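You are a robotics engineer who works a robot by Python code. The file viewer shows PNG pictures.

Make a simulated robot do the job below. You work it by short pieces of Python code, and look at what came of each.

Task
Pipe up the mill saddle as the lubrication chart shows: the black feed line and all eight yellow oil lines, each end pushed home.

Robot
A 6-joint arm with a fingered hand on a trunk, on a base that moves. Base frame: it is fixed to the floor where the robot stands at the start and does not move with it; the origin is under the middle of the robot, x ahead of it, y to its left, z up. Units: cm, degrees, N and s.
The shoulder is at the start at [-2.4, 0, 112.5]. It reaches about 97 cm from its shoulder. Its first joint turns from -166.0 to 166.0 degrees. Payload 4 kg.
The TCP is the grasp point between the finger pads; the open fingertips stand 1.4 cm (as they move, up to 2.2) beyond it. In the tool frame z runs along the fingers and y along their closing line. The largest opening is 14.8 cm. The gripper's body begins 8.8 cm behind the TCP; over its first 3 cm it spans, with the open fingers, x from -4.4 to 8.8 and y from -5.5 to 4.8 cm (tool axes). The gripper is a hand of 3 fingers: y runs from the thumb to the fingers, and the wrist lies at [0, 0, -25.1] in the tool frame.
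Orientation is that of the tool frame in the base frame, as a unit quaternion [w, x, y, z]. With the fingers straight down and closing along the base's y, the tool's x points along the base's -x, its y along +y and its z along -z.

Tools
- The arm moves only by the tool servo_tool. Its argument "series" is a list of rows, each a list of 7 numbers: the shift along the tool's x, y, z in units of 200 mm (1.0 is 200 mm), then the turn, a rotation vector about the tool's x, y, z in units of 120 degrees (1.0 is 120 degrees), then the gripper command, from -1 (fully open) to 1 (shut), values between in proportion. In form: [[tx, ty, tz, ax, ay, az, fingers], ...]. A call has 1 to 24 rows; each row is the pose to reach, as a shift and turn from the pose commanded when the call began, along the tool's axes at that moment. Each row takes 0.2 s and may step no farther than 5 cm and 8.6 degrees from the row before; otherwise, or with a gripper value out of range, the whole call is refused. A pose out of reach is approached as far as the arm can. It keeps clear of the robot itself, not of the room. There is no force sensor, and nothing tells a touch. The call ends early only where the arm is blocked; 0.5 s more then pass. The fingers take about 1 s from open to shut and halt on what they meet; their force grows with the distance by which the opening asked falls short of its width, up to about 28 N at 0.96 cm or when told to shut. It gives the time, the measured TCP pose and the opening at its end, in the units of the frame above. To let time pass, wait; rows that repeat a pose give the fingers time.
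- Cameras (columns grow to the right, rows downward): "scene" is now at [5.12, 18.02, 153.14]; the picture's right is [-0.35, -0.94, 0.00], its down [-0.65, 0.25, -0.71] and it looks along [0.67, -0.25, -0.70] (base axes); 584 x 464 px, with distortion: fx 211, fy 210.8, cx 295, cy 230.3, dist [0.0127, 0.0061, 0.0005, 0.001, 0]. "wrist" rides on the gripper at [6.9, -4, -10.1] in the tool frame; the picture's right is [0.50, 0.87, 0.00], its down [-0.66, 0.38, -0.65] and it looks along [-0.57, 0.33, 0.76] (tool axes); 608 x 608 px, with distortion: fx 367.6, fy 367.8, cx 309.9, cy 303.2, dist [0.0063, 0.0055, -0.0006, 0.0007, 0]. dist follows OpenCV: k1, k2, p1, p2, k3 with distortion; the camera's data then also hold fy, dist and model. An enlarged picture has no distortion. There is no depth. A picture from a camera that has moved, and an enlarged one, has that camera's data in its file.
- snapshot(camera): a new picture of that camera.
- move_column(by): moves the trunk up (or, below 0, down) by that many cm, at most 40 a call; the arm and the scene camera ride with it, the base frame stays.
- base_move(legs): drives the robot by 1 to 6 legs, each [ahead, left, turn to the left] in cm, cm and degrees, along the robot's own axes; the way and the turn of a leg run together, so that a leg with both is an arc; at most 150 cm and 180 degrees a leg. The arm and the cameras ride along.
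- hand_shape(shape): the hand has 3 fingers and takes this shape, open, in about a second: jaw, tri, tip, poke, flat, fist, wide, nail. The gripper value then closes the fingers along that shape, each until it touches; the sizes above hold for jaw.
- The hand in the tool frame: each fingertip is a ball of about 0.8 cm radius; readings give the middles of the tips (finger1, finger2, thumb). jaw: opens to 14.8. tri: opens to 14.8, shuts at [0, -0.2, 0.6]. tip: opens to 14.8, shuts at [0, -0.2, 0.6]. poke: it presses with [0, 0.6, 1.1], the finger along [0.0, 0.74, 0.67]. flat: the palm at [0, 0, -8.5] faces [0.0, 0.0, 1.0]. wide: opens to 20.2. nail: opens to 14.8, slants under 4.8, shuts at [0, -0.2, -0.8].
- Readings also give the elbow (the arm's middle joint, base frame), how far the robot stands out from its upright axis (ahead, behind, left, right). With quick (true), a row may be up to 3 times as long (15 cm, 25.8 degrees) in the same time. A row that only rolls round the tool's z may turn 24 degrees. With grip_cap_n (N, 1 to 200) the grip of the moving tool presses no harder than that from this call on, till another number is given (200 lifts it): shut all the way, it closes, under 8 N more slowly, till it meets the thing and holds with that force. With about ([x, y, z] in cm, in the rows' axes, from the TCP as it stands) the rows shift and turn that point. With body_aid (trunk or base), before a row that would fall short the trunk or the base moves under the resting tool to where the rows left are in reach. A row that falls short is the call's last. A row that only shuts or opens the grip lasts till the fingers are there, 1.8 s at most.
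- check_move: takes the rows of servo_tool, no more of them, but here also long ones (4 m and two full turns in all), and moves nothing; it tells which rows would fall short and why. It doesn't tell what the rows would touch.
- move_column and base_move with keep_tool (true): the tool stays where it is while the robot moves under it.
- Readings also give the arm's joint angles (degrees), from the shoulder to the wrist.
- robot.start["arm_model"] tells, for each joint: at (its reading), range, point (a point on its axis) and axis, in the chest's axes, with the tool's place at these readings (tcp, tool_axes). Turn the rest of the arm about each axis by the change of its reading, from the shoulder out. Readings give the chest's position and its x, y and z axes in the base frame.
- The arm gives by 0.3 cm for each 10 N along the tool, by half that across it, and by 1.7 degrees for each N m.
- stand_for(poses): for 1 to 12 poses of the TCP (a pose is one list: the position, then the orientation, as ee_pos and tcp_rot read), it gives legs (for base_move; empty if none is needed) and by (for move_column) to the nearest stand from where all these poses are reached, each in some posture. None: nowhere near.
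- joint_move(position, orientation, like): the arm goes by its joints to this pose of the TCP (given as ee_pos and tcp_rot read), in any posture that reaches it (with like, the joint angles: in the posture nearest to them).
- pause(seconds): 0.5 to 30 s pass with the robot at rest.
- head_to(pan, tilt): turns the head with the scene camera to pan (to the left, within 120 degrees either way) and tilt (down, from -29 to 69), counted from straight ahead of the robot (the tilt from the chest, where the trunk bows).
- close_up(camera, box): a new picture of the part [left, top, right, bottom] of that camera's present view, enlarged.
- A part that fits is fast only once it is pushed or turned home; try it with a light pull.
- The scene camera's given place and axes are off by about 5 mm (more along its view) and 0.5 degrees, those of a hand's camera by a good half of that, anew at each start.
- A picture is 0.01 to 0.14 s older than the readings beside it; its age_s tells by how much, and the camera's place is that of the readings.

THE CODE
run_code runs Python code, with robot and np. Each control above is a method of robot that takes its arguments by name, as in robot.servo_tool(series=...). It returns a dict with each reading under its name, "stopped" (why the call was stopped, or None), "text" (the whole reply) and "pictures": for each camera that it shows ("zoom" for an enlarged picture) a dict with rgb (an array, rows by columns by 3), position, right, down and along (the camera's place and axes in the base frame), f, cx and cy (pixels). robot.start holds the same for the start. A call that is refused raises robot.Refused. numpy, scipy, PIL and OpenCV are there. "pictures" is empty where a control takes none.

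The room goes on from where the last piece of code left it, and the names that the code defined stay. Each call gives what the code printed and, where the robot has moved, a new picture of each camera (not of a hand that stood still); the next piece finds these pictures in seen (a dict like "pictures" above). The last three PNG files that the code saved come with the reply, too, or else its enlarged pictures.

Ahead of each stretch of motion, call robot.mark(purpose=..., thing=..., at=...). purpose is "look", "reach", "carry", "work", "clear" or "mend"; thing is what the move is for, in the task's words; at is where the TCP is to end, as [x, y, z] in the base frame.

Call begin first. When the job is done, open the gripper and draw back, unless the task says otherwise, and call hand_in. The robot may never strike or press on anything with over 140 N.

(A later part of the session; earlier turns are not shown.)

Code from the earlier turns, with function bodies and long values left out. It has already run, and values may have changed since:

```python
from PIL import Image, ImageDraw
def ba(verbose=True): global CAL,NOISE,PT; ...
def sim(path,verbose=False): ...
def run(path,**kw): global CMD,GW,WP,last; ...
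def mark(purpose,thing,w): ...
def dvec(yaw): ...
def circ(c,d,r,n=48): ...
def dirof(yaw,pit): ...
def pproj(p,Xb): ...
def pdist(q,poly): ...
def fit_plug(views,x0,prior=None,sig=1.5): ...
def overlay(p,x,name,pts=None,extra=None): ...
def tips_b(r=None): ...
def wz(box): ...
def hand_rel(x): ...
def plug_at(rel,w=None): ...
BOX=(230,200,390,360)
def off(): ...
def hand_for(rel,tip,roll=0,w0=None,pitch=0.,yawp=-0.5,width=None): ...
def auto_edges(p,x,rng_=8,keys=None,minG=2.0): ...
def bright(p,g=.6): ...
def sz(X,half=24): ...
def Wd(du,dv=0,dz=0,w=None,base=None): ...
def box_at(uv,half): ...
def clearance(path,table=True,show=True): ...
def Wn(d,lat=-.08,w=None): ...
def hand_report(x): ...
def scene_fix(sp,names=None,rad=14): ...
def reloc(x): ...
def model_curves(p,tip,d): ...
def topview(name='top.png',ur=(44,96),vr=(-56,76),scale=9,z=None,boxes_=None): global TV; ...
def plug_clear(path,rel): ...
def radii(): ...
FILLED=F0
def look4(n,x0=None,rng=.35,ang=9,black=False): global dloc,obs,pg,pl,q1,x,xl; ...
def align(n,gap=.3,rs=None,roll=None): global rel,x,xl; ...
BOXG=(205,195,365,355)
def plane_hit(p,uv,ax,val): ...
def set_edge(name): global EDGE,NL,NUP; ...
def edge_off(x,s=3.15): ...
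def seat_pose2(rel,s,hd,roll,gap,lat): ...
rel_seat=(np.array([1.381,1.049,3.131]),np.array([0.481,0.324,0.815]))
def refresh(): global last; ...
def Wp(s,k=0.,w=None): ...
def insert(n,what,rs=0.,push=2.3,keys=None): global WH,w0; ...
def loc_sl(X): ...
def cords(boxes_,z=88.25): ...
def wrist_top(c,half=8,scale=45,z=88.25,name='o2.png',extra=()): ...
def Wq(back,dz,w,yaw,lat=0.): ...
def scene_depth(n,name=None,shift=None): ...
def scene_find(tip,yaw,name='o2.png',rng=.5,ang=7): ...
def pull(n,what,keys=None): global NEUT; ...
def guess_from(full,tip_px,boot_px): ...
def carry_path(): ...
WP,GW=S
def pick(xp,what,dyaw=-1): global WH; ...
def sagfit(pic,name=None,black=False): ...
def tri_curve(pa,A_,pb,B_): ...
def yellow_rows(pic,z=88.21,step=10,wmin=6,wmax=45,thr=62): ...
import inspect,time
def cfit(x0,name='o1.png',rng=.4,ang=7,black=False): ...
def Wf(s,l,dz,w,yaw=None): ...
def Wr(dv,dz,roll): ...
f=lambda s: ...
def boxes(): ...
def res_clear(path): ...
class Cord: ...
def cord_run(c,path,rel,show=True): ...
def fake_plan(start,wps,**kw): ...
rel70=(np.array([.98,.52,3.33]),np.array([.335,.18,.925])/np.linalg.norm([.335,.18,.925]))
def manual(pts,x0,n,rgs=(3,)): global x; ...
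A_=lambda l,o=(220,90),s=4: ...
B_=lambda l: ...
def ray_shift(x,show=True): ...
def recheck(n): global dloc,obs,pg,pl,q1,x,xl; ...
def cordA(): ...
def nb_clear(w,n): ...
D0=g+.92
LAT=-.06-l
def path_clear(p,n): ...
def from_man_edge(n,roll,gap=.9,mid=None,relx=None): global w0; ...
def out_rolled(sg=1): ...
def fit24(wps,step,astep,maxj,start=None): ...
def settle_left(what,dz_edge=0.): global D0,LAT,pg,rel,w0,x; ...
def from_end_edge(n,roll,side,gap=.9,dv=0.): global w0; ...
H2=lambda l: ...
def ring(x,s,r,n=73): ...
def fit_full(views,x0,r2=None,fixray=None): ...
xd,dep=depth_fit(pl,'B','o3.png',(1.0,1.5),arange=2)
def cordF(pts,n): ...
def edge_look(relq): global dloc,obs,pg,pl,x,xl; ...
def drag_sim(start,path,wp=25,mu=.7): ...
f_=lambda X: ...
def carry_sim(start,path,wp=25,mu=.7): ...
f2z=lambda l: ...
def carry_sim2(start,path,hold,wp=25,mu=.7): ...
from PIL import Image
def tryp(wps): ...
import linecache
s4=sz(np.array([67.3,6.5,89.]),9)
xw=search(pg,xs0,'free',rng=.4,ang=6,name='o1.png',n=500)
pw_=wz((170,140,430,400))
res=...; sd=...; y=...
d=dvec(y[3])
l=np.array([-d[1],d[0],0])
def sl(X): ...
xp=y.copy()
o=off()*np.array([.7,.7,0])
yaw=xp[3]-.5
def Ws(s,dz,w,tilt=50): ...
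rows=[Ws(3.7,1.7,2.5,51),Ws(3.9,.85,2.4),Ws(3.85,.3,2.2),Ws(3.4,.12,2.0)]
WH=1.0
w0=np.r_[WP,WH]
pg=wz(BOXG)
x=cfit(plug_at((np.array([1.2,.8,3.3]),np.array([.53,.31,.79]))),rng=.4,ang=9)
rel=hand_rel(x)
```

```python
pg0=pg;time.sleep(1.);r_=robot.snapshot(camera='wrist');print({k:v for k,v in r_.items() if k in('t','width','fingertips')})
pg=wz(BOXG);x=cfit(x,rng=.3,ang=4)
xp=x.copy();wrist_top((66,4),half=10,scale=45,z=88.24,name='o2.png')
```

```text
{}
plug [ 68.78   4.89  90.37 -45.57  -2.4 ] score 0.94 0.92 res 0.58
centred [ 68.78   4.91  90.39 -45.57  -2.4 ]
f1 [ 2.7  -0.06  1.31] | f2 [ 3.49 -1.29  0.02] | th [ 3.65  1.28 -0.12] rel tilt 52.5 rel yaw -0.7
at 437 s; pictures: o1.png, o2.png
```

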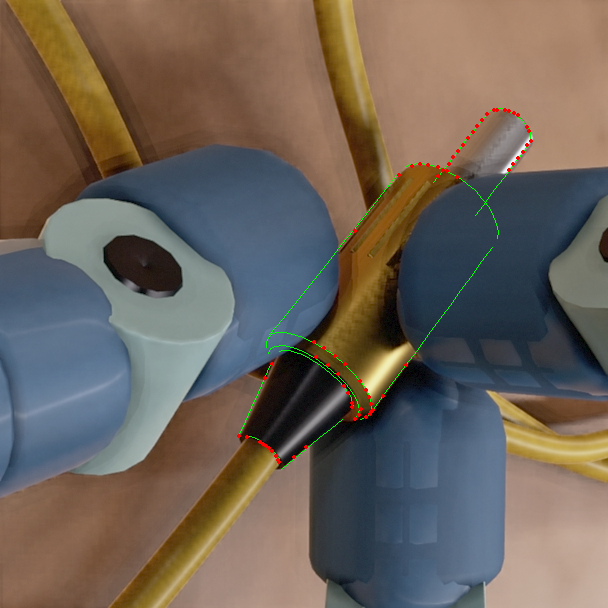

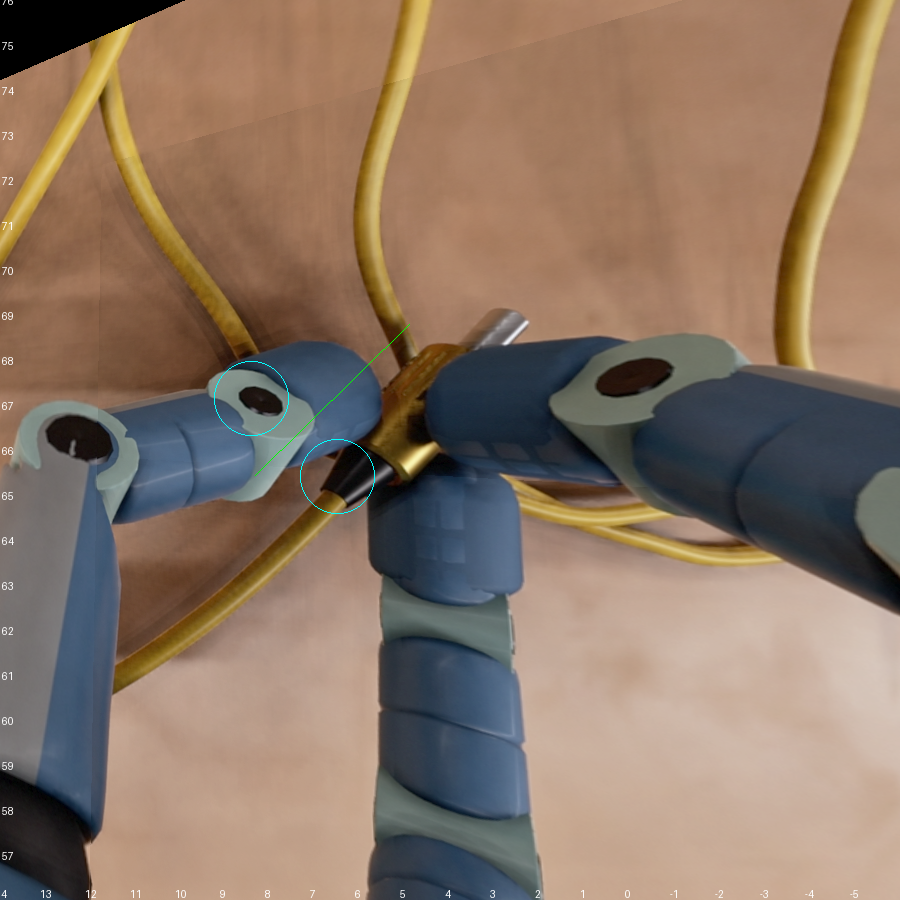

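```python
relq=hand_rel(x);set_edge('left');wsL=seat_pose2(relq,-2.0,0,-35,.45,-.05);print(wsL.round(2))
pts0=[[68.8,4.9,90.4],[65.4,8.3,90.5],[61,13,88.9],[58,18,88.25],[57,24,88.25],[59,31,88.25],[63,35.6,88.4],[72,36.3,89.3],[78,35,92]]
st=np.r_[WP,WH]
wps=[st+[1.2,.8,2.6,2,0,0,0],[73.5,14,97.6,-33,51,0,1],[81,27,102.3,-14,51,-5,1],wsL+[-3.8,-.8,1.3,0,0,9,0],wsL]
p,c=tryp(wps);clearance(p[2:]);res_clear(p);plug_clear(p[2:],relq);path_clear(p,'1')
```

```text
[ 90.13  40.36 101.39   0.8   52.05 -35.     1.  ]
{'n': 19, 'err': np.float64(0.0), 'maxstep': np.float64(9.0), 'j6': (-56, -40), 'j4': 139, 'end': array([-41.,  47.,   0.,  73.,  99., -56., -46.])}
u v z yaw roll | Myaw Mpitch Ffwd Fleft Fup
[[ 66   8  91 -45   0   1 -20  -4  -3 -34]
 [ 68   8  93 -43   0  -2 -31  -6   0 -37]
 [ 69  10  95 -40   0  -1 -38  -5   0 -38]
 [ 71  11  96 -37   0   1 -42  -5   0 -39]
 [ 73  13  97 -34   0   3 -45  -5  -1 -40]
 [ 74  15  98 -31   0   5 -49  -5  -1 -41]
 [ 76  17  99 -28   0   7 -52  -4  -1 -41]
 [ 77  19 100 -25  -1   8 -55  -4  -1 -42]
 [ 78  21 101 -22  -2   9 -57  -4  -1 -43]
 [ 79  24 102 -18  -3   9 -60  -4   0 -44]
 [ 81  26 102 -15  -4   9 -62  -4   0 -44]
 [ 82  29 102 -12  -6   9 -63  -4   1 -44]
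 [ 82  31 102  -9  -9   8 -64  -4   3 -45]
 [ 83  34 103  -6 -12   6 -65  -4   5 -45]
 [ 84  36 103  -2 -16   3 -67  -5   8 -45]
 [ 85  38 103   0 -22  -2 -68  -6  12 -45]
 [ 87  40 103   1 -28  -9 -67  -6  17 -43]
 [ 89  40 102   1 -33 -14 -64  -7  20 -41]
 [ 90  40 101   1 -35 -15 -63  -7  21 -41]]
clear {'slab': (0.4, 'th', 16)}
reservoir (1.27, 'f1', 18)
plug clear (np.float64(0.51), 'slab', 16)
neighbours {}
at 437 s; pictures: none, as the robot has not moved
```

```python
wps[3]=wsL+[-3.8,-.8,1.6,0,0,9,0];p=fit24(wps,2.7,6.8,15.5);p[:,6]=1;clearance(p[2:])
mark('carry','yellow line 1-B: second plug',p[-1]);run(p,grip_cap_n=5);print(radii());time.sleep(.5)
pg=wz(BOX);x=cfit(plug_at(relq));print(edge_off(x),edge_off(x,1.4),hand_rel(x))
```

```text
clear {'slab': (0.4, 'th', 17)}
t 441.2 pinch [ 90.26  40.24 101.16] err [ 0.13 -0.12 -0.23] rot [-0.05  0.02 -0.25] w 1.47 [[0.69, 0.5, 0.33], [-1.14, 0.64, 0.55], [-0.04, -1.52, 0.45]] q [-41.1, 47.3, 0.0, 73.1, 99.1, -56.1, -46.3]
[0.85 1.31 1.52]
plug [ 93.88  40.43 101.21  -0.89  -2.18] score 1.1 1.1 res 0.56
centred [ 93.89  40.42 101.21  -0.89  -2.18]
f1 [ 2.8  -0.17  1.26] | f2 [ 3.49 -1.21 -0.11] | th [ 3.65  1.21 -0.15] rel tilt 54.6 rel yaw 0.1
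(0.18, -0.02) (0.12, -0.0) (array([1.279, 0.666, 3.376]), array([0.502, 0.288, 0.816]))
at 441 s; pictures: scene, wrist, o1.png
```

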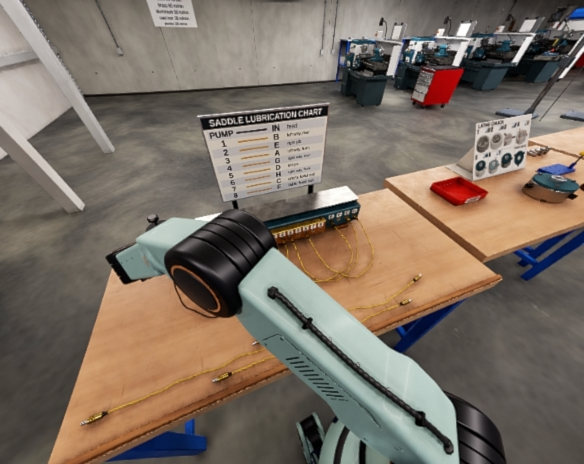

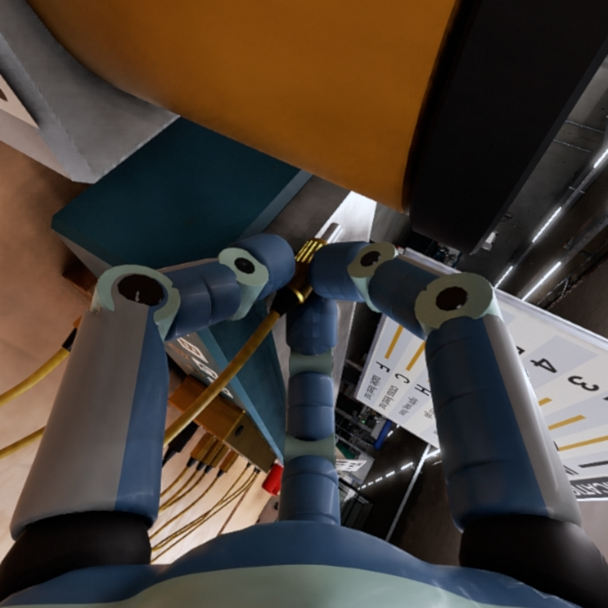

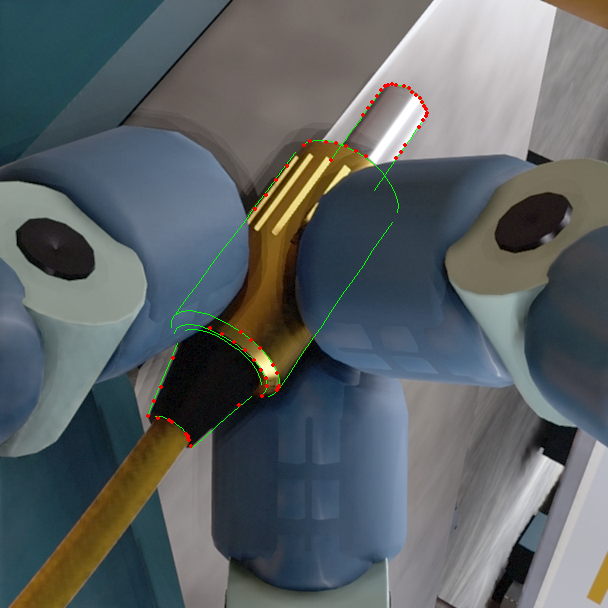

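```python
def settle_left2(what,depth=.98,fwd=0.):
    global w0,D0,LAT,pg,x,rel
    g,l=edge_off(x);w0=np.r_[WP,WH];D0=g+depth
    def Wq(d,lat,roll,f=0): w=Wn(d,lat);w[5]=roll;w[0]+=f;return w
    a=g+.12;r0=w0[5];rows=[Wq(a/2,-l*.6,r0-1),Wq(a,-l,r0-2)],[Wq(a+(D0-a)*s,-l-.1*s,r0-2-s,fwd*s) for s in(.42,.83,1)];res_clear(rows[0]+rows[1])
    mark('work',what+': settle plug in the grip',rows[1][-1]);run(rows[0],grip_cap_n=5);run(rows[1],grip_cap_n=1);print('radii',radii(),WP.round(2));time.sleep(.6)
    pg=wz(BOX);x=cfit(plug_at(rel_seat),rng=.3,ang=6);rel=hand_rel(x);print(edge_off(x),edge_off(x,1.4),rel,tips_b().round(2))
settle_left2('yellow line 1-B',depth=.62,fwd=.18)
```

```text
reservoir (0.89, 'f1', 3)
t 442.2 pinch [ 90.18  40.21 100.98] err [ 0.05 -0.04 -0.13] rot [ 0.06 -0.14  0.01] w 1.53 [[0.78, 0.45, 0.3], [-0.93, 0.83, 0.35], [-0.04, -1.52, 0.45]] q [-41.4, 48.2, 0.0, 72.5, 98.3, -57.3, -47.0]
t 443.3 pinch [ 90.3   39.98 100.82] err [-0.01  0.03  0.12] rot [-0.22  0.18 -0.16] w 1.44 [[1.32, 0.71, 0.55], [-1.26, 0.68, 0.48], [-0.01, -1.53, 0.63]] q [-41.2, 48.6, 0.0, 72.2, 98.2, -57.8, -48.1]
radii [1.5  1.43 1.53] [ 90.31  39.95 100.7    0.8   52.05 -38.  ]
plug [ 94.    40.57 101.16   0.95  -1.03] score 1.11 1.08 res 0.55
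centred [ 94.11  40.36 101.09   0.95  -1.03]
f1 [ 2.36 -0.02  1.42] | f2 [ 3.8  -1.26 -0.32] | th [ 3.66  1.28 -0.43] rel tilt 52.5 rel yaw 0.8
(-0.04, -0.09) (-0.05, -0.03) (array([1.6  , 0.849, 3.287]), array([0.534, 0.292, 0.793])) [[ 91.76  41.19 102.26]
 [ 90.34  39.11 101.69]
 [ 90.42  41.04 100.03]]
at 443 s; pictures: scene, wrist, o1.png
```

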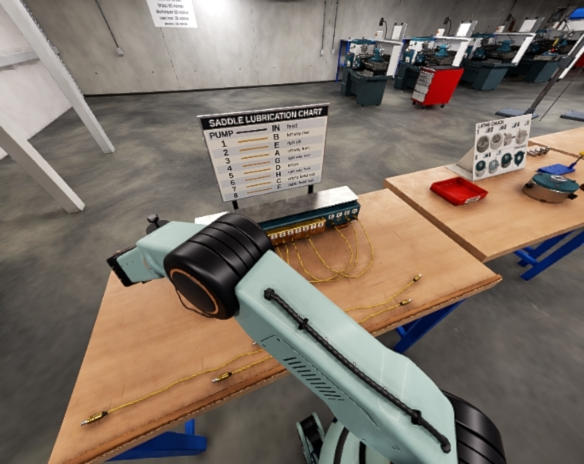

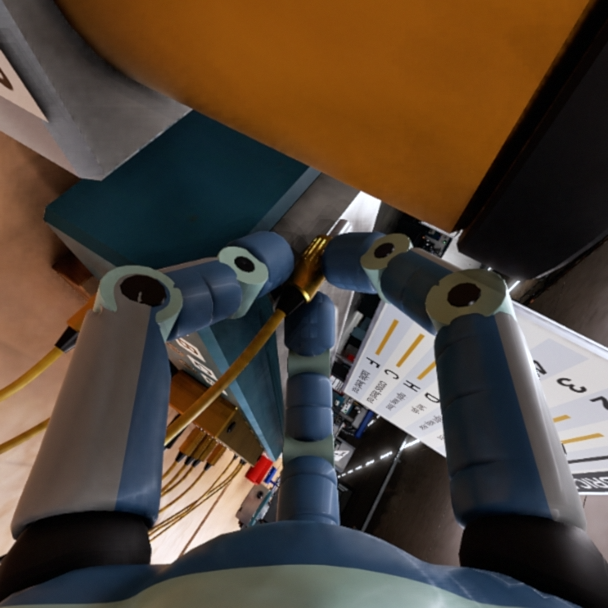

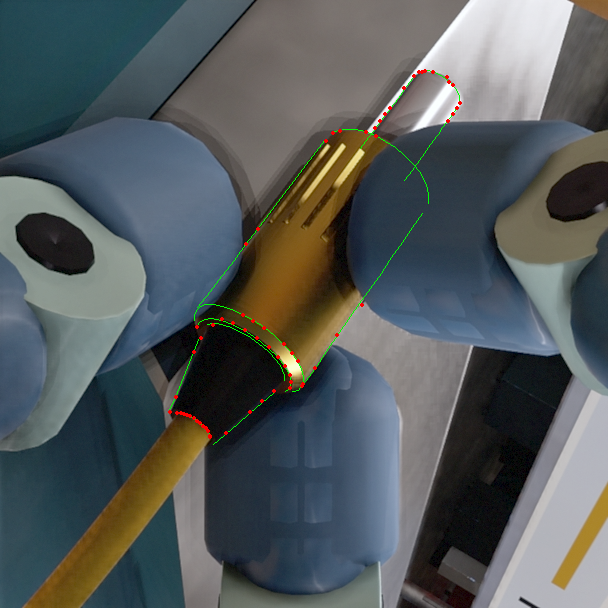

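```python
ks=sorted([k for k in linecache.cache if k.startswith('code')],key=lambda k:int(k[4:]))
for roll in(-70,-62,-55,-45,-30,0,45,50,54,58,62):
    w=hand_for(rel70,PT['1']+[1.3,0,0],roll,width=.6);w2=w.copy();w2[6]=2.0
    print(roll,nb_clear(w,'1'),'| open',nb_clear(w2,'1'),{k:v for k,v in clearance([w],show=False).items() if 'plug' not in k},sim([w])['end'])
wt,p=from_end_edge('1',54,1);print(p.round(1))
```

```text
-70 {'INplug': (-0.46, 'f1'), 'INcord': (-0.75, 'body')} | open {'INplug': (-0.41, 'f1'), 'INcord': (-0.75, 'body')} {'manifold': (0.36, 'f1', 0), 'table': (-0.26, 'cam', 0)} [-25.  48.   0. 119.  47. -81. -18.]
-62 {'2plug': (0.64, 'f2'), 'INplug': (-0.03, 'f1'), 'INcord': (-1.02, 'th')} | open {'2plug': (0.59, 'f2'), 'INplug': (-0.06, 'f1'), 'INcord': (-1.02, 'th')} {'manifold': (0.36, 'f1', 0), 'table': (0.87, 'th', 0)} [-25.  46.   0. 120.  46. -78. -11.]
-55 {'2plug': (0.41, 'f2'), '2cord': (0.79, 'f2'), 'INplug': (0.28, 'f1'), 'INcord': (-0.88, 'th')} | open {'2plug': (0.33, 'f2'), '2cord': (0.79, 'f2'), 'INplug': (0.26, 'f1'), 'INcord': (-0.88, 'th')} {'manifold': (0.36, 'f1', 0), 'table': (1.08, 'th', 0)} [-24.  44.   0. 121.  45. -75.  -4.]
-45 {'2plug': (0.11, 'f2'), '2cord': (0.34, 'f2'), 'INplug': (0.68, 'f1'), 'INcord': (-0.76, 'th')} | open {'2plug': (-0.03, 'f2'), '2cord': (0.29, 'f2'), 'INplug': (0.71, 'f1'), 'INcord': (-0.71, 'th')} {'manifold': (0.36, 'f1', 0), 'table': (1.48, 'th', 0)} [-23.  42.   0. 123.  42. -71.   5.]
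-30 {'2plug': (-0.38, 'f2'), '2cord': (-0.29, 'f2'), 'INcord': (-0.46, 'th')} | open {'2plug': (-0.52, 'f2'), '2cord': (-0.47, 'f2'), 'INcord': (-0.44, 'th')} {'manifold': (0.36, 'f1', 0)} [-20.  39.   0. 125.  35. -65.  21.]
0 {'2plug': (-0.17, 'f2'), '2cord': (-0.74, 'f2'), 'INplug': (-0.26, 'th'), 'INcord': (-0.62, 'th')} | open {'2plug': (-0.21, 'f2'), '2cord': (-0.56, 'f2'), 'INplug': (-0.27, 'th'), 'INcord': (-0.52, 'th')} {'manifold': (0.36, 'f1', 0)} [-13.  36.   0. 129.  16. -60.  56.]
45 {'2plug': (0.7, 'f1'), '2cord': (-0.89, 'f2'), 'INplug': (0.05, 'th'), 'INcord': (0.3, 'th')} | open {'2plug': (0.72, 'f1'), '2cord': (-0.86, 'f2'), 'INplug': (-0.1, 'th'), 'INcord': (0.26, 'th')} {'manifold': (0.36, 'f1', 0)} [ -3.  40.   0. 129. -13. -70. 108.]
50 {'2plug': (0.5, 'f1'), '2cord': (-0.59, 'f2'), 'INplug': (0.2, 'th'), 'INcord': (0.53, 'th')} | open {'2plug': (0.49, 'f1'), '2cord': (-0.58, 'f2'), 'INplug': (0.08, 'th'), 'INcord': (0.52, 'th')} {'manifold': (0.36, 'f1', 0), 'table': (1.35, 'f2', 0)} [ -1.  41.   0. 129. 164.  72. -67.]
54 {'2plug': (0.34, 'f1'), '2cord': (-0.73, 'f2'), 'INplug': (0.32, 'th'), 'INcord': (0.71, 'th')} | open {'2plug': (0.31, 'f1'), '2cord': (-0.73, 'f2'), 'INplug': (0.23, 'th'), 'INcord': (0.72, 'th')} {'manifold': (0.36, 'f1', 0), 'table': (1.2, 'f2', 0)} [ -1.  42.   0. 129. 163.  74. -63.]
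58 {'2plug': (0.19, 'f1'), '2cord': (-0.86, 'f2'), 'INplug': (0.45, 'th')} | open {'2plug': (0.13, 'f1'), '2cord': (-0.86, 'f2'), 'INplug': (0.39, 'th')} {'manifold': (0.36, 'f1', 0), 'table': (1.07, 'f2', 0)} [ -0.  43.   0. 128. 162.  76. -59.]
62 {'2plug': (-0.02, 'f1'), '2cord': (-0.81, 'f2'), 'INplug': (0.59, 'th')} | open {'2plug': (-0.05, 'f1'), '2cord': (-0.81, 'f2'), 'INplug': (0.54, 'th')} {'manifold': (0.36, 'f1', 0), 'table': (0.96, 'f2', 0)} [  0.  43.   0. 128. 161.  78. -56.]
[80.33 17.85 93.32 -1.63 66.74 54.    0.6 ] {'n': 21, 'err': np.float64(0.0), 'maxstep': np.float64(12.9), 'j6': (-78, -36), 'j4': 136, 'end': array([ -1.,  41.,   0., 132., -16., -78., 116.])}
clear {'slab': (0.36, 'th', 0), 'plugIN': (1.03, 'th', 17), 'plug2': (0.71, 'f1', 17), 'table': (1.2, 'f2', 17)}
plug clear (np.float64(0.66), 'manifold', 17)
reservoir (0.87, 'f1', 1)
neighbours {'2cord': (-0.63, 'f2', 17), '2plug': (0.67, 'f1', 17), 'INcord': (0.8, 'th', 17)}
[[ 90.3  39.9 100.7   0.8  52.  -38.    0.6]
 [ 90.3  40.  100.9   0.8  52.  -38.    0.6]
 [ 90.3  40.2 101.3   0.8  52.  -38.    0.6]
 [ 89.9  40.2 101.6   0.7  52.4 -35.8   0.6]
 [ 88.6  40.2 102.3   0.6  53.4 -29.8   0.6]
 [ 87.4  39.9 102.4   0.4  54.4 -23.2   0.6]
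 [ 86.   38.6 102.3   0.2  55.5 -16.6   0.6]
 [ 84.8  36.7 102.1   0.1  56.4 -10.9   0.6]
 [ 83.7  34.6 101.8  -0.   57.1  -6.1   0.6]
 [ 82.8  32.6 101.5  -0.2  57.8  -1.7   0.6]
 [ 81.9  30.4 101.2  -0.3  58.5   2.6   0.6]
 [ 81.1  28.3 100.8  -0.4  59.2   6.9   0.6]
 [ 80.5  26.1 100.4  -0.5  59.9  11.4   0.6]
 [ 79.9  24.   99.9  -0.6  60.8  16.6   0.6]
 [ 79.5  21.9  99.2  -0.8  61.8  23.    0.6]
 [ 79.4  20.7  98.5  -1.   62.8  29.6   0.6]
 [ 79.4  19.8  97.6  -1.2  63.9  36.2   0.6]
 [ 79.4  19.   96.4  -1.3  65.   42.8   0.6]
 [ 79.4  18.3  95.1  -1.5  66.   49.4   0.6]
 [ 79.6  17.9  93.5  -1.6  66.7  54.    0.6]
 [ 80.3  17.9  93.3  -1.6  66.7  54.    0.6]]
at 443 s; pictures: none, as the robot has not moved
```

```python
WH=.6;mark('carry','yellow line 1-B: to port 1',wt)
run(p,grip_cap_n=9);print(radii());time.sleep(.4);rel=rel70;look4('1');ray_shift(x)
```

```text
t 448.0 pinch [80.33 17.84 93.23] err [ 0.   -0.01 -0.09] rot [-0.08  0.23 -0.04] w 1.43 [[0.95, 0.49, 0.43], [-0.97, 0.75, 0.43], [-0.02, -1.38, 0.5]] q [-1.3, 41.1, 0.0, 132.5, -16.1, -77.5, 115.7]
[1.07 1.23 1.38]
plug [84.01 17.35 93.66 -0.68  1.89] score 1.06 1.08 res 0.58
f1 [3.01 0.04 1.29] | f2 [ 3.68 -1.12 -0.12] | th [ 3.62  1.2  -0.37] rel tilt 66.3 rel yaw 2.3
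loc [-0.09  -0.076  0.051  0.041 -0.02   0.074] sd [0.024 0.023 0.031] chi [-0.7  0.4  0.2 -0.1  0.3 -0.4]
['1', 'D', 'C'] tip to hole [ 0.48 -0.28  0.11] yaw,pitch [-0.7  1.9] rel [1.03 0.46 3.73]
scene fix [[0.9, 0.5]]
ray shift -0.14 [1.21 1.21 1.21] ray [ 0.64  0.16 -0.75]
at 448 s; pictures: scene, wrist, o1.png, o2.png
```

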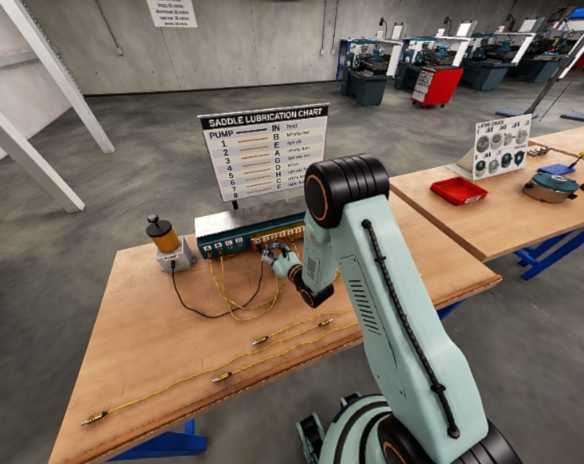

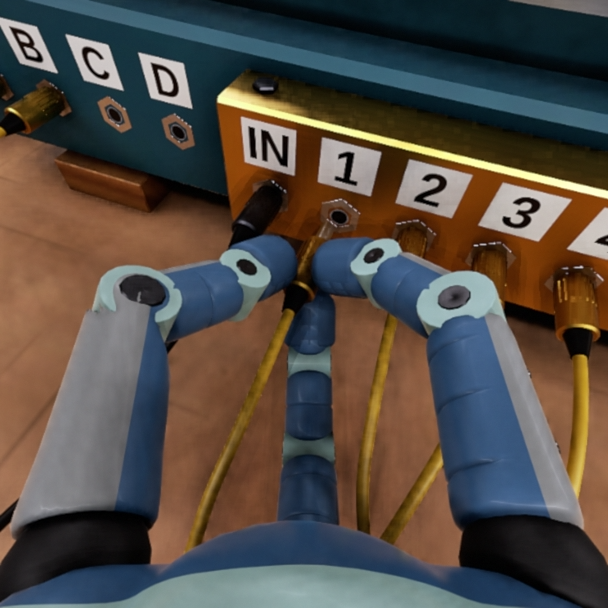

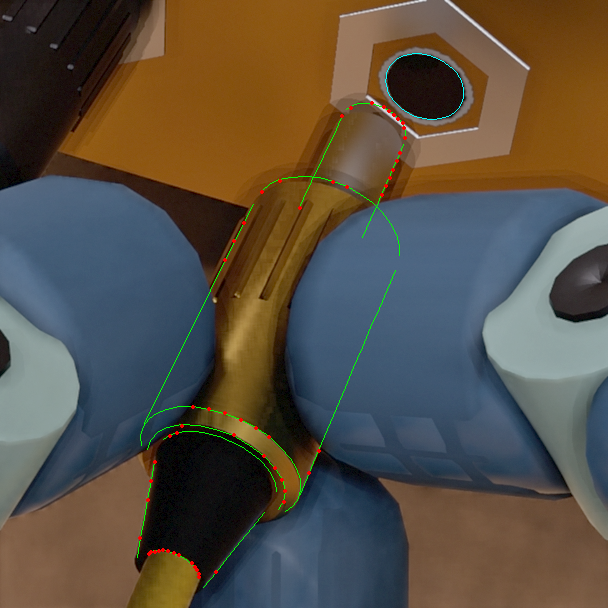

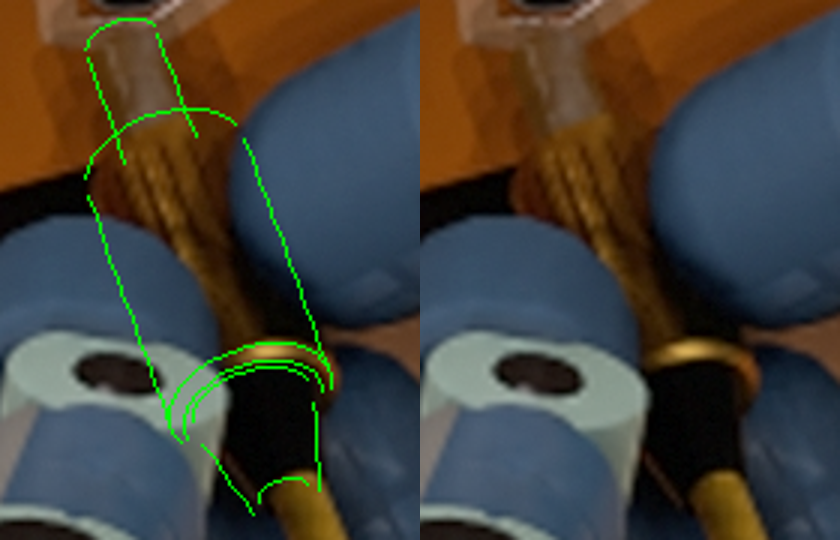

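```python
def hz(xx,s,half=26):
    full=wz((0,0,608,608));uv=pproj(full,xx[:3]-s*dirof(*xx[3:]))[0];return wz(box_at(uv,half))
def big(p,name,g=.55,curves=None):
    im=Image.fromarray(bright(p,g)['rgb']).resize((1216,1216),Image.BICUBIC);dr=ImageDraw.Draw(im)
    for c in (curves or []):
        for q in pproj(p,c): dr.ellipse([2*q[0]-1.5,2*q[1]-1.5,2*q[0]+2.5,2*q[1]+2.5],fill='lime')
    im.save(name)
pt_=hz(x,.9);pr_=hz(x,3.9)
big(pt_,'o1.png');big(pr_,'o2.png')
```

```text
at 448 s; pictures: o1.png, o2.png
```

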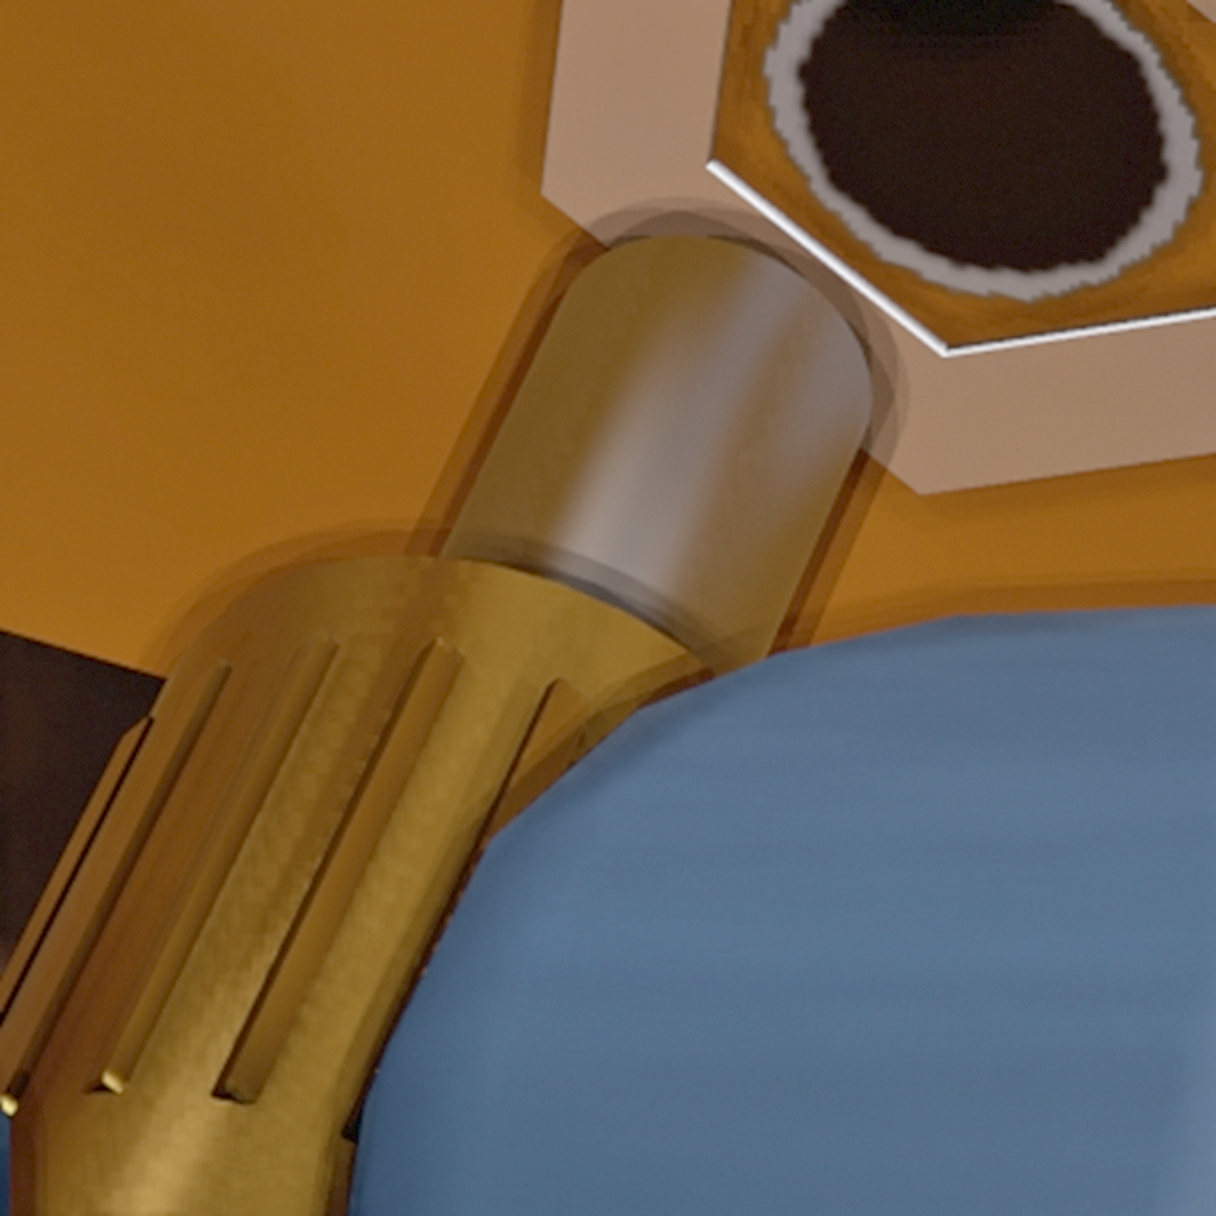

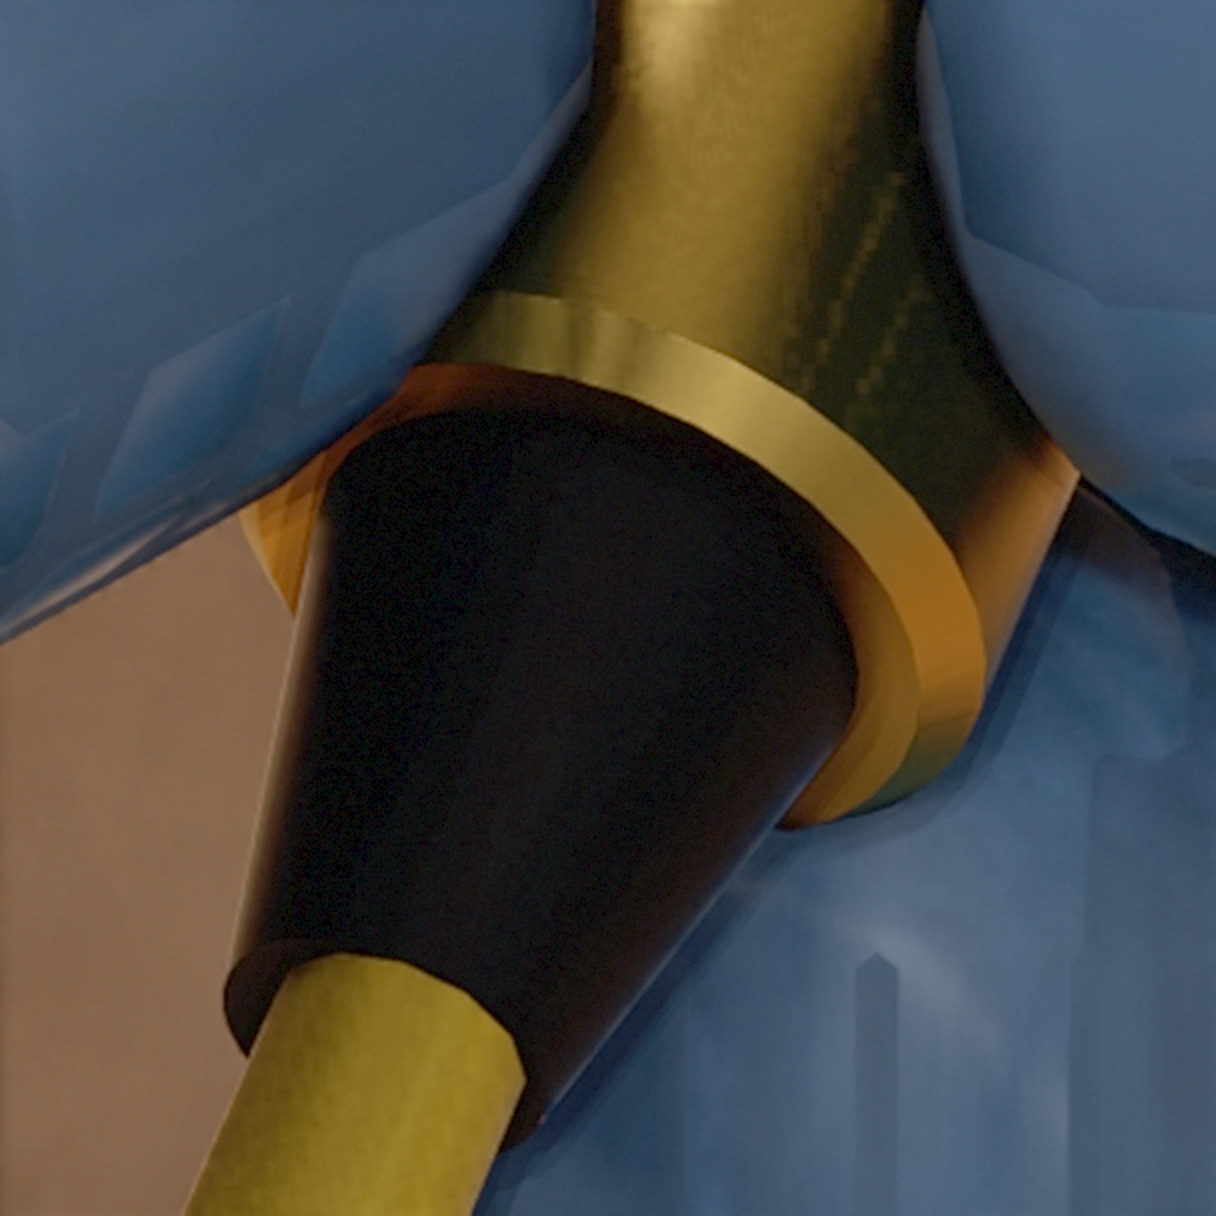

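```python
def assign(p,x,pts):
    cs=dict(model_curves(p,x[:3],dirof(x[3],x[4])));out={}
    for k,l in pts:
        l=H2(l)
        if k in('tip','body','boot'): k=min((k+'L',k+'R'),key=lambda kk:np.mean([pdist(np.array(q,float),pproj(p,cs[kk]))**2 for q in l]))
        out.setdefault(k,[]).extend(l)
    return out
vt=assign(pt_,x,[('end',[(610,248),(650,237),(700,236),(750,248),(800,274),(840,310),(865,355),(873,400)]),('tip',[(550,305),(500,420),(450,538)]),('tip',[(858,455),(815,550),(775,640)]),
  ('front',[(260,585),(330,562),(400,556),(470,560),(540,575),(610,603),(680,645)])])
vr=assign(pr_,x,[('ch1',[(500,291),(560,298),(640,320),(720,352),(800,397),(870,455),(930,523),(968,590),(986,660),(978,720),(950,765)]),
 ('ch2',[(430,364),(490,364),(560,377),(640,402),(720,440),(790,487),(850,545),(897,612),(918,675),(916,735),(890,785),(830,821)]),
 ('body',[(1075,490),(1030,590),(995,670)]),('boot',[(830,755),(700,920),(570,1085)]),('boot',[(315,530),(275,740),(235,940)])])
xm=fit_full([(pt_,vt),(pr_,vr)],x);hand_report(xm);x_auto=x.copy();x=xm;ray_shift(x)
xl=reloc(x);print('tip to hole',(PT['1']-xl[:3]).round(2),xl[3:].round(1),hand_rel(x))
s2=scene_fix(sz(PT['1']-[1.8,0,0],8));overlay(bright(s2,.6),xl,'o3.png',extra=[circ(PT['1'],np.array([1.,0,0]),.345)])
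```

```text
[83.856 17.35  93.69  -0.296 -0.303  3.864  0.555] [0.029 0.006 0.025 0.061 0.175 0.004 0.003] 0.61
f1 [ 2.9  -0.06  1.19] | f2 [ 3.49 -1.24 -0.23] | th [ 3.49  1.08 -0.48] rel tilt 67.9 rel yaw 0.7
ray shift 0.06 [1.23 1.22 1.2 ] ray [ 0.63  0.16 -0.76]
tip to hole [ 0.63 -0.28  0.09] [-0.3 -0.3] (array([1.   , 0.421, 3.588]), array([0.332, 0.177, 0.926]))
scene fix [[0.9, 0.6]]
at 448 s; pictures: o3.png
```

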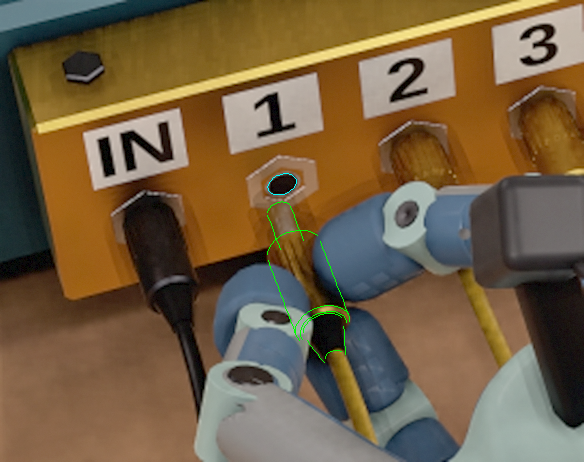

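```python
mark('carry','yellow line 1-B: line up with port 1',WP+[.3,-.28,.09,0,0,0]);align('1',gap=.28,rs=.02);recheck('1')
s2=scene_fix(sz(PT['1']-[1.2,0,0],7));overlay(bright(s2,.6),xl,'o3.png',extra=[circ(PT['1'],np.array([1.,0,0]),.345)])
```

```text
[80.67 17.58 93.4  -1.44 67.2  54.    0.6 ]
clear {'table': (1.23, 'f2', 0), 'plug2': (0.54, 'f1', 1), 'plugIN': (1.12, 'th', 0)}
t 448.6 pinch [80.8  17.6  93.42] err [0.13 0.02 0.02] rot [-0.21  0.36  0.15] w 1.43 [[0.95, 0.49, 0.43], [-0.97, 0.75, 0.43], [-0.02, -1.38, 0.5]] q [-0.9, 40.8, 0.0, 131.8, -16.5, -76.7, 115.9]
1 [ 0.   -0.25  0.28] 0.62 0.544 False | D [ 0.   -0.16  0.09] 0.338 0.009 True | C [ 0.   -0.17  0.08] 0.337 0.008 True | 
loc [-0.103  0.036  0.001 -0.017 -0.036 -0.021] sd [0.034 0.035 0.053] chi [-0.6  0.1  0.3 -0. ]
tip to hole [ 0.22  0.01 -0.09] [-0.3 -0.2]
scene fix []
at 449 s; pictures: scene, wrist, o1.png, o3.png
```

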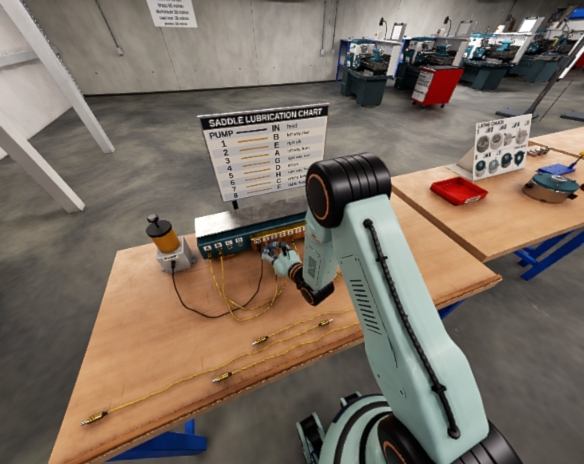

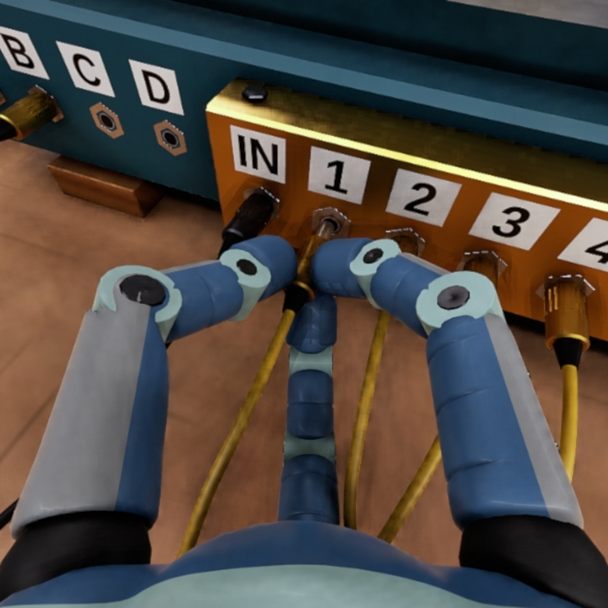

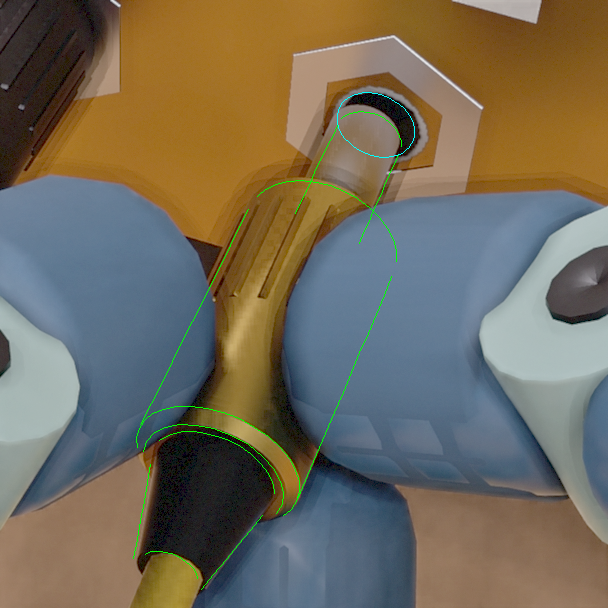

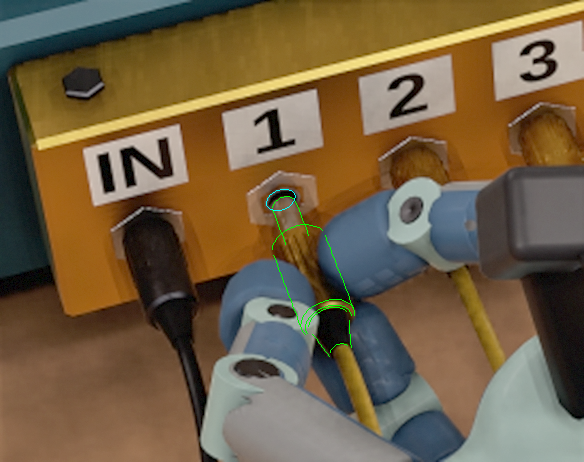

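```python
xl[1]+=.025;xl[2]-=.02
ok=insert('1','yellow line 1-B',rs=0,push=2.4);print(ok,dep)
```

```text
t 449.9 pinch [81.41 17.59 93.44] err [-0.08  0.02  0.11] rot [-0.22  0.45  0.16] w 1.43 [[0.95, 0.49, 0.43], [-0.97, 0.75, 0.43], [-0.02, -1.38, 0.5]] q [-0.8, 41.2, 0.0, 130.7, -16.8, -75.8, 116.2]
loc [-0.009  0.013 -0.002  0.001 -0.012  0.02 ] sd [0.034 0.034 0.053] chi [-0.2  0.7  0.1 -0.6]
1 depth 0.43 yaw,pitch [1.5 1.4] off [-0.01  0.01] score 0.4
f1 [2.97 0.07 1.3 ] | f2 [ 3.61 -1.08 -0.12] | th [ 3.52  1.24 -0.37] rel tilt 68.0 rel yaw 2.9
cam [ 73.35  14.76 104.64]
t 451.1 pinch [82.44 17.34 93.36] err [-0.85 -0.33  0.13] rot [-0.07 -0.09  0.04] w 1.39 [[0.67, 0.34, 0.28], [-0.79, 0.65, 0.31], [-0.02, -1.38, 0.5]] q [-0.8, 41.8, 0.0, 128.3, -16.7, -74.4, 116.7]
loc [-0.078 -0.083  0.007  0.026 -0.005  0.013] sd [0.034 0.033 0.052] chi [-1.1 -0.2  0.9  0. ]
1 depth 1.25 yaw,pitch [1.7 0.1] off [-0.05  0.01] score 0.42
f1 [ 2.99 -0.07  1.12] | f2 [ 3.38 -1.06  0.07] | th [ 3.27  1.08 -0.33] rel tilt 69.3 rel yaw 1.5
cam [ 74.38  14.65 104.61]
t 452.0 pinch [82.32 17.55 93.3 ] err [ 0.33 -0.02 -0.04] rot [-0.01 -0.05 -0.05] w 1.29 [[0.85, 0.37, 0.44], [-0.81, 0.78, 0.37], [-0.02, -1.38, 0.5]] q [-0.9, 41.6, 0.0, 129.3, -16.4, -75.4, 116.3]
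loc [ 0.004 -0.042  0.005  0.014  0.01   0.009] sd [0.034 0.033 0.052] chi [-0.2 -0.1  0.2  0. ]
1 depth 1.29 yaw,pitch [1.2 1.8] off [-0. -0.] score 0.46
f1 [ 2.92 -0.    1.16] | f2 [ 3.5  -1.16  0.05] | th [ 3.42  1.1  -0.37] rel tilt 68.0 rel yaw 2.7
cam [ 74.2   14.75 104.52]
True 1.2931670142284322
at 452 s; pictures: scene, wrist, o1.png, o2.png, o3.png
```

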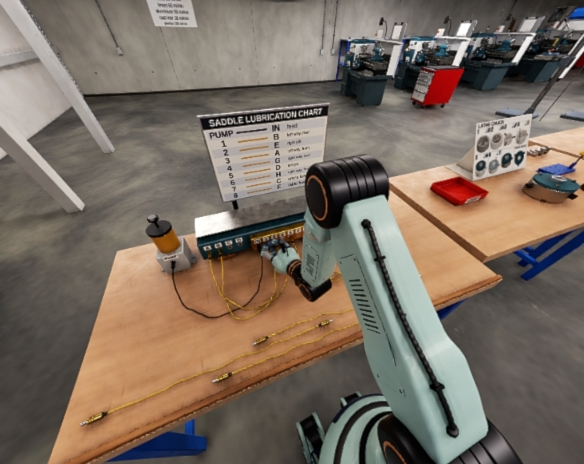

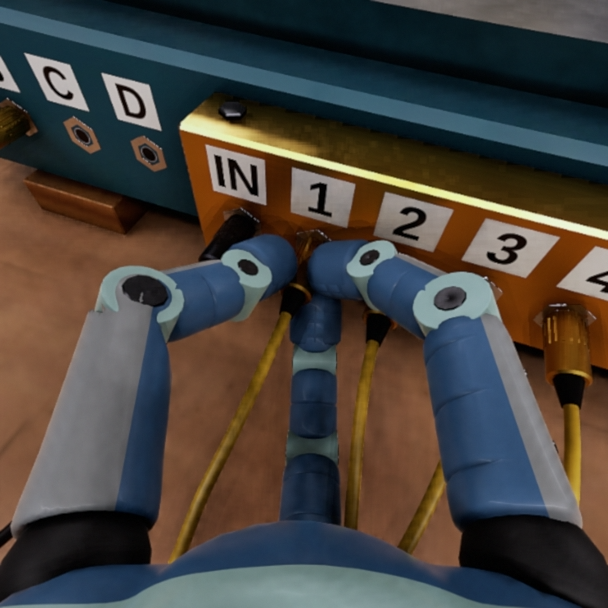

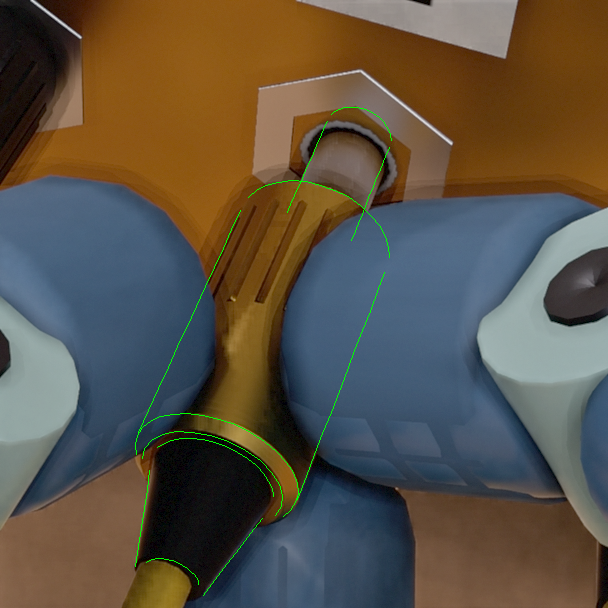

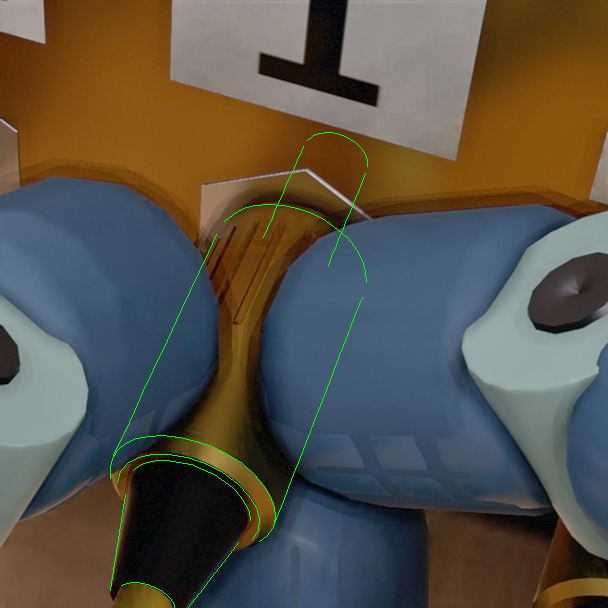

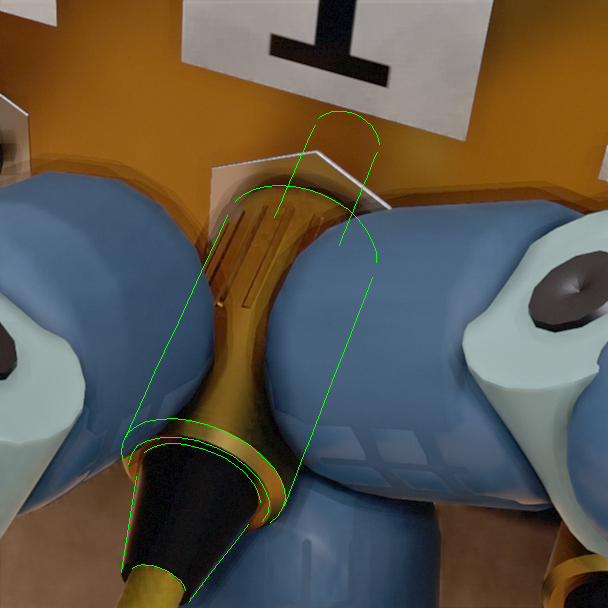

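```python
FILLED.add('1');topview('top.png',ur=(43,90),vr=(-40,74),scale=11)
xs=scene_find((54.0,30.5),90)
```

```text
plug [53.63 30.35 88.63 94.51 -0.  ] score 1.21 1.2 res 0.42
at 452 s; pictures: top.png, o2.png
```

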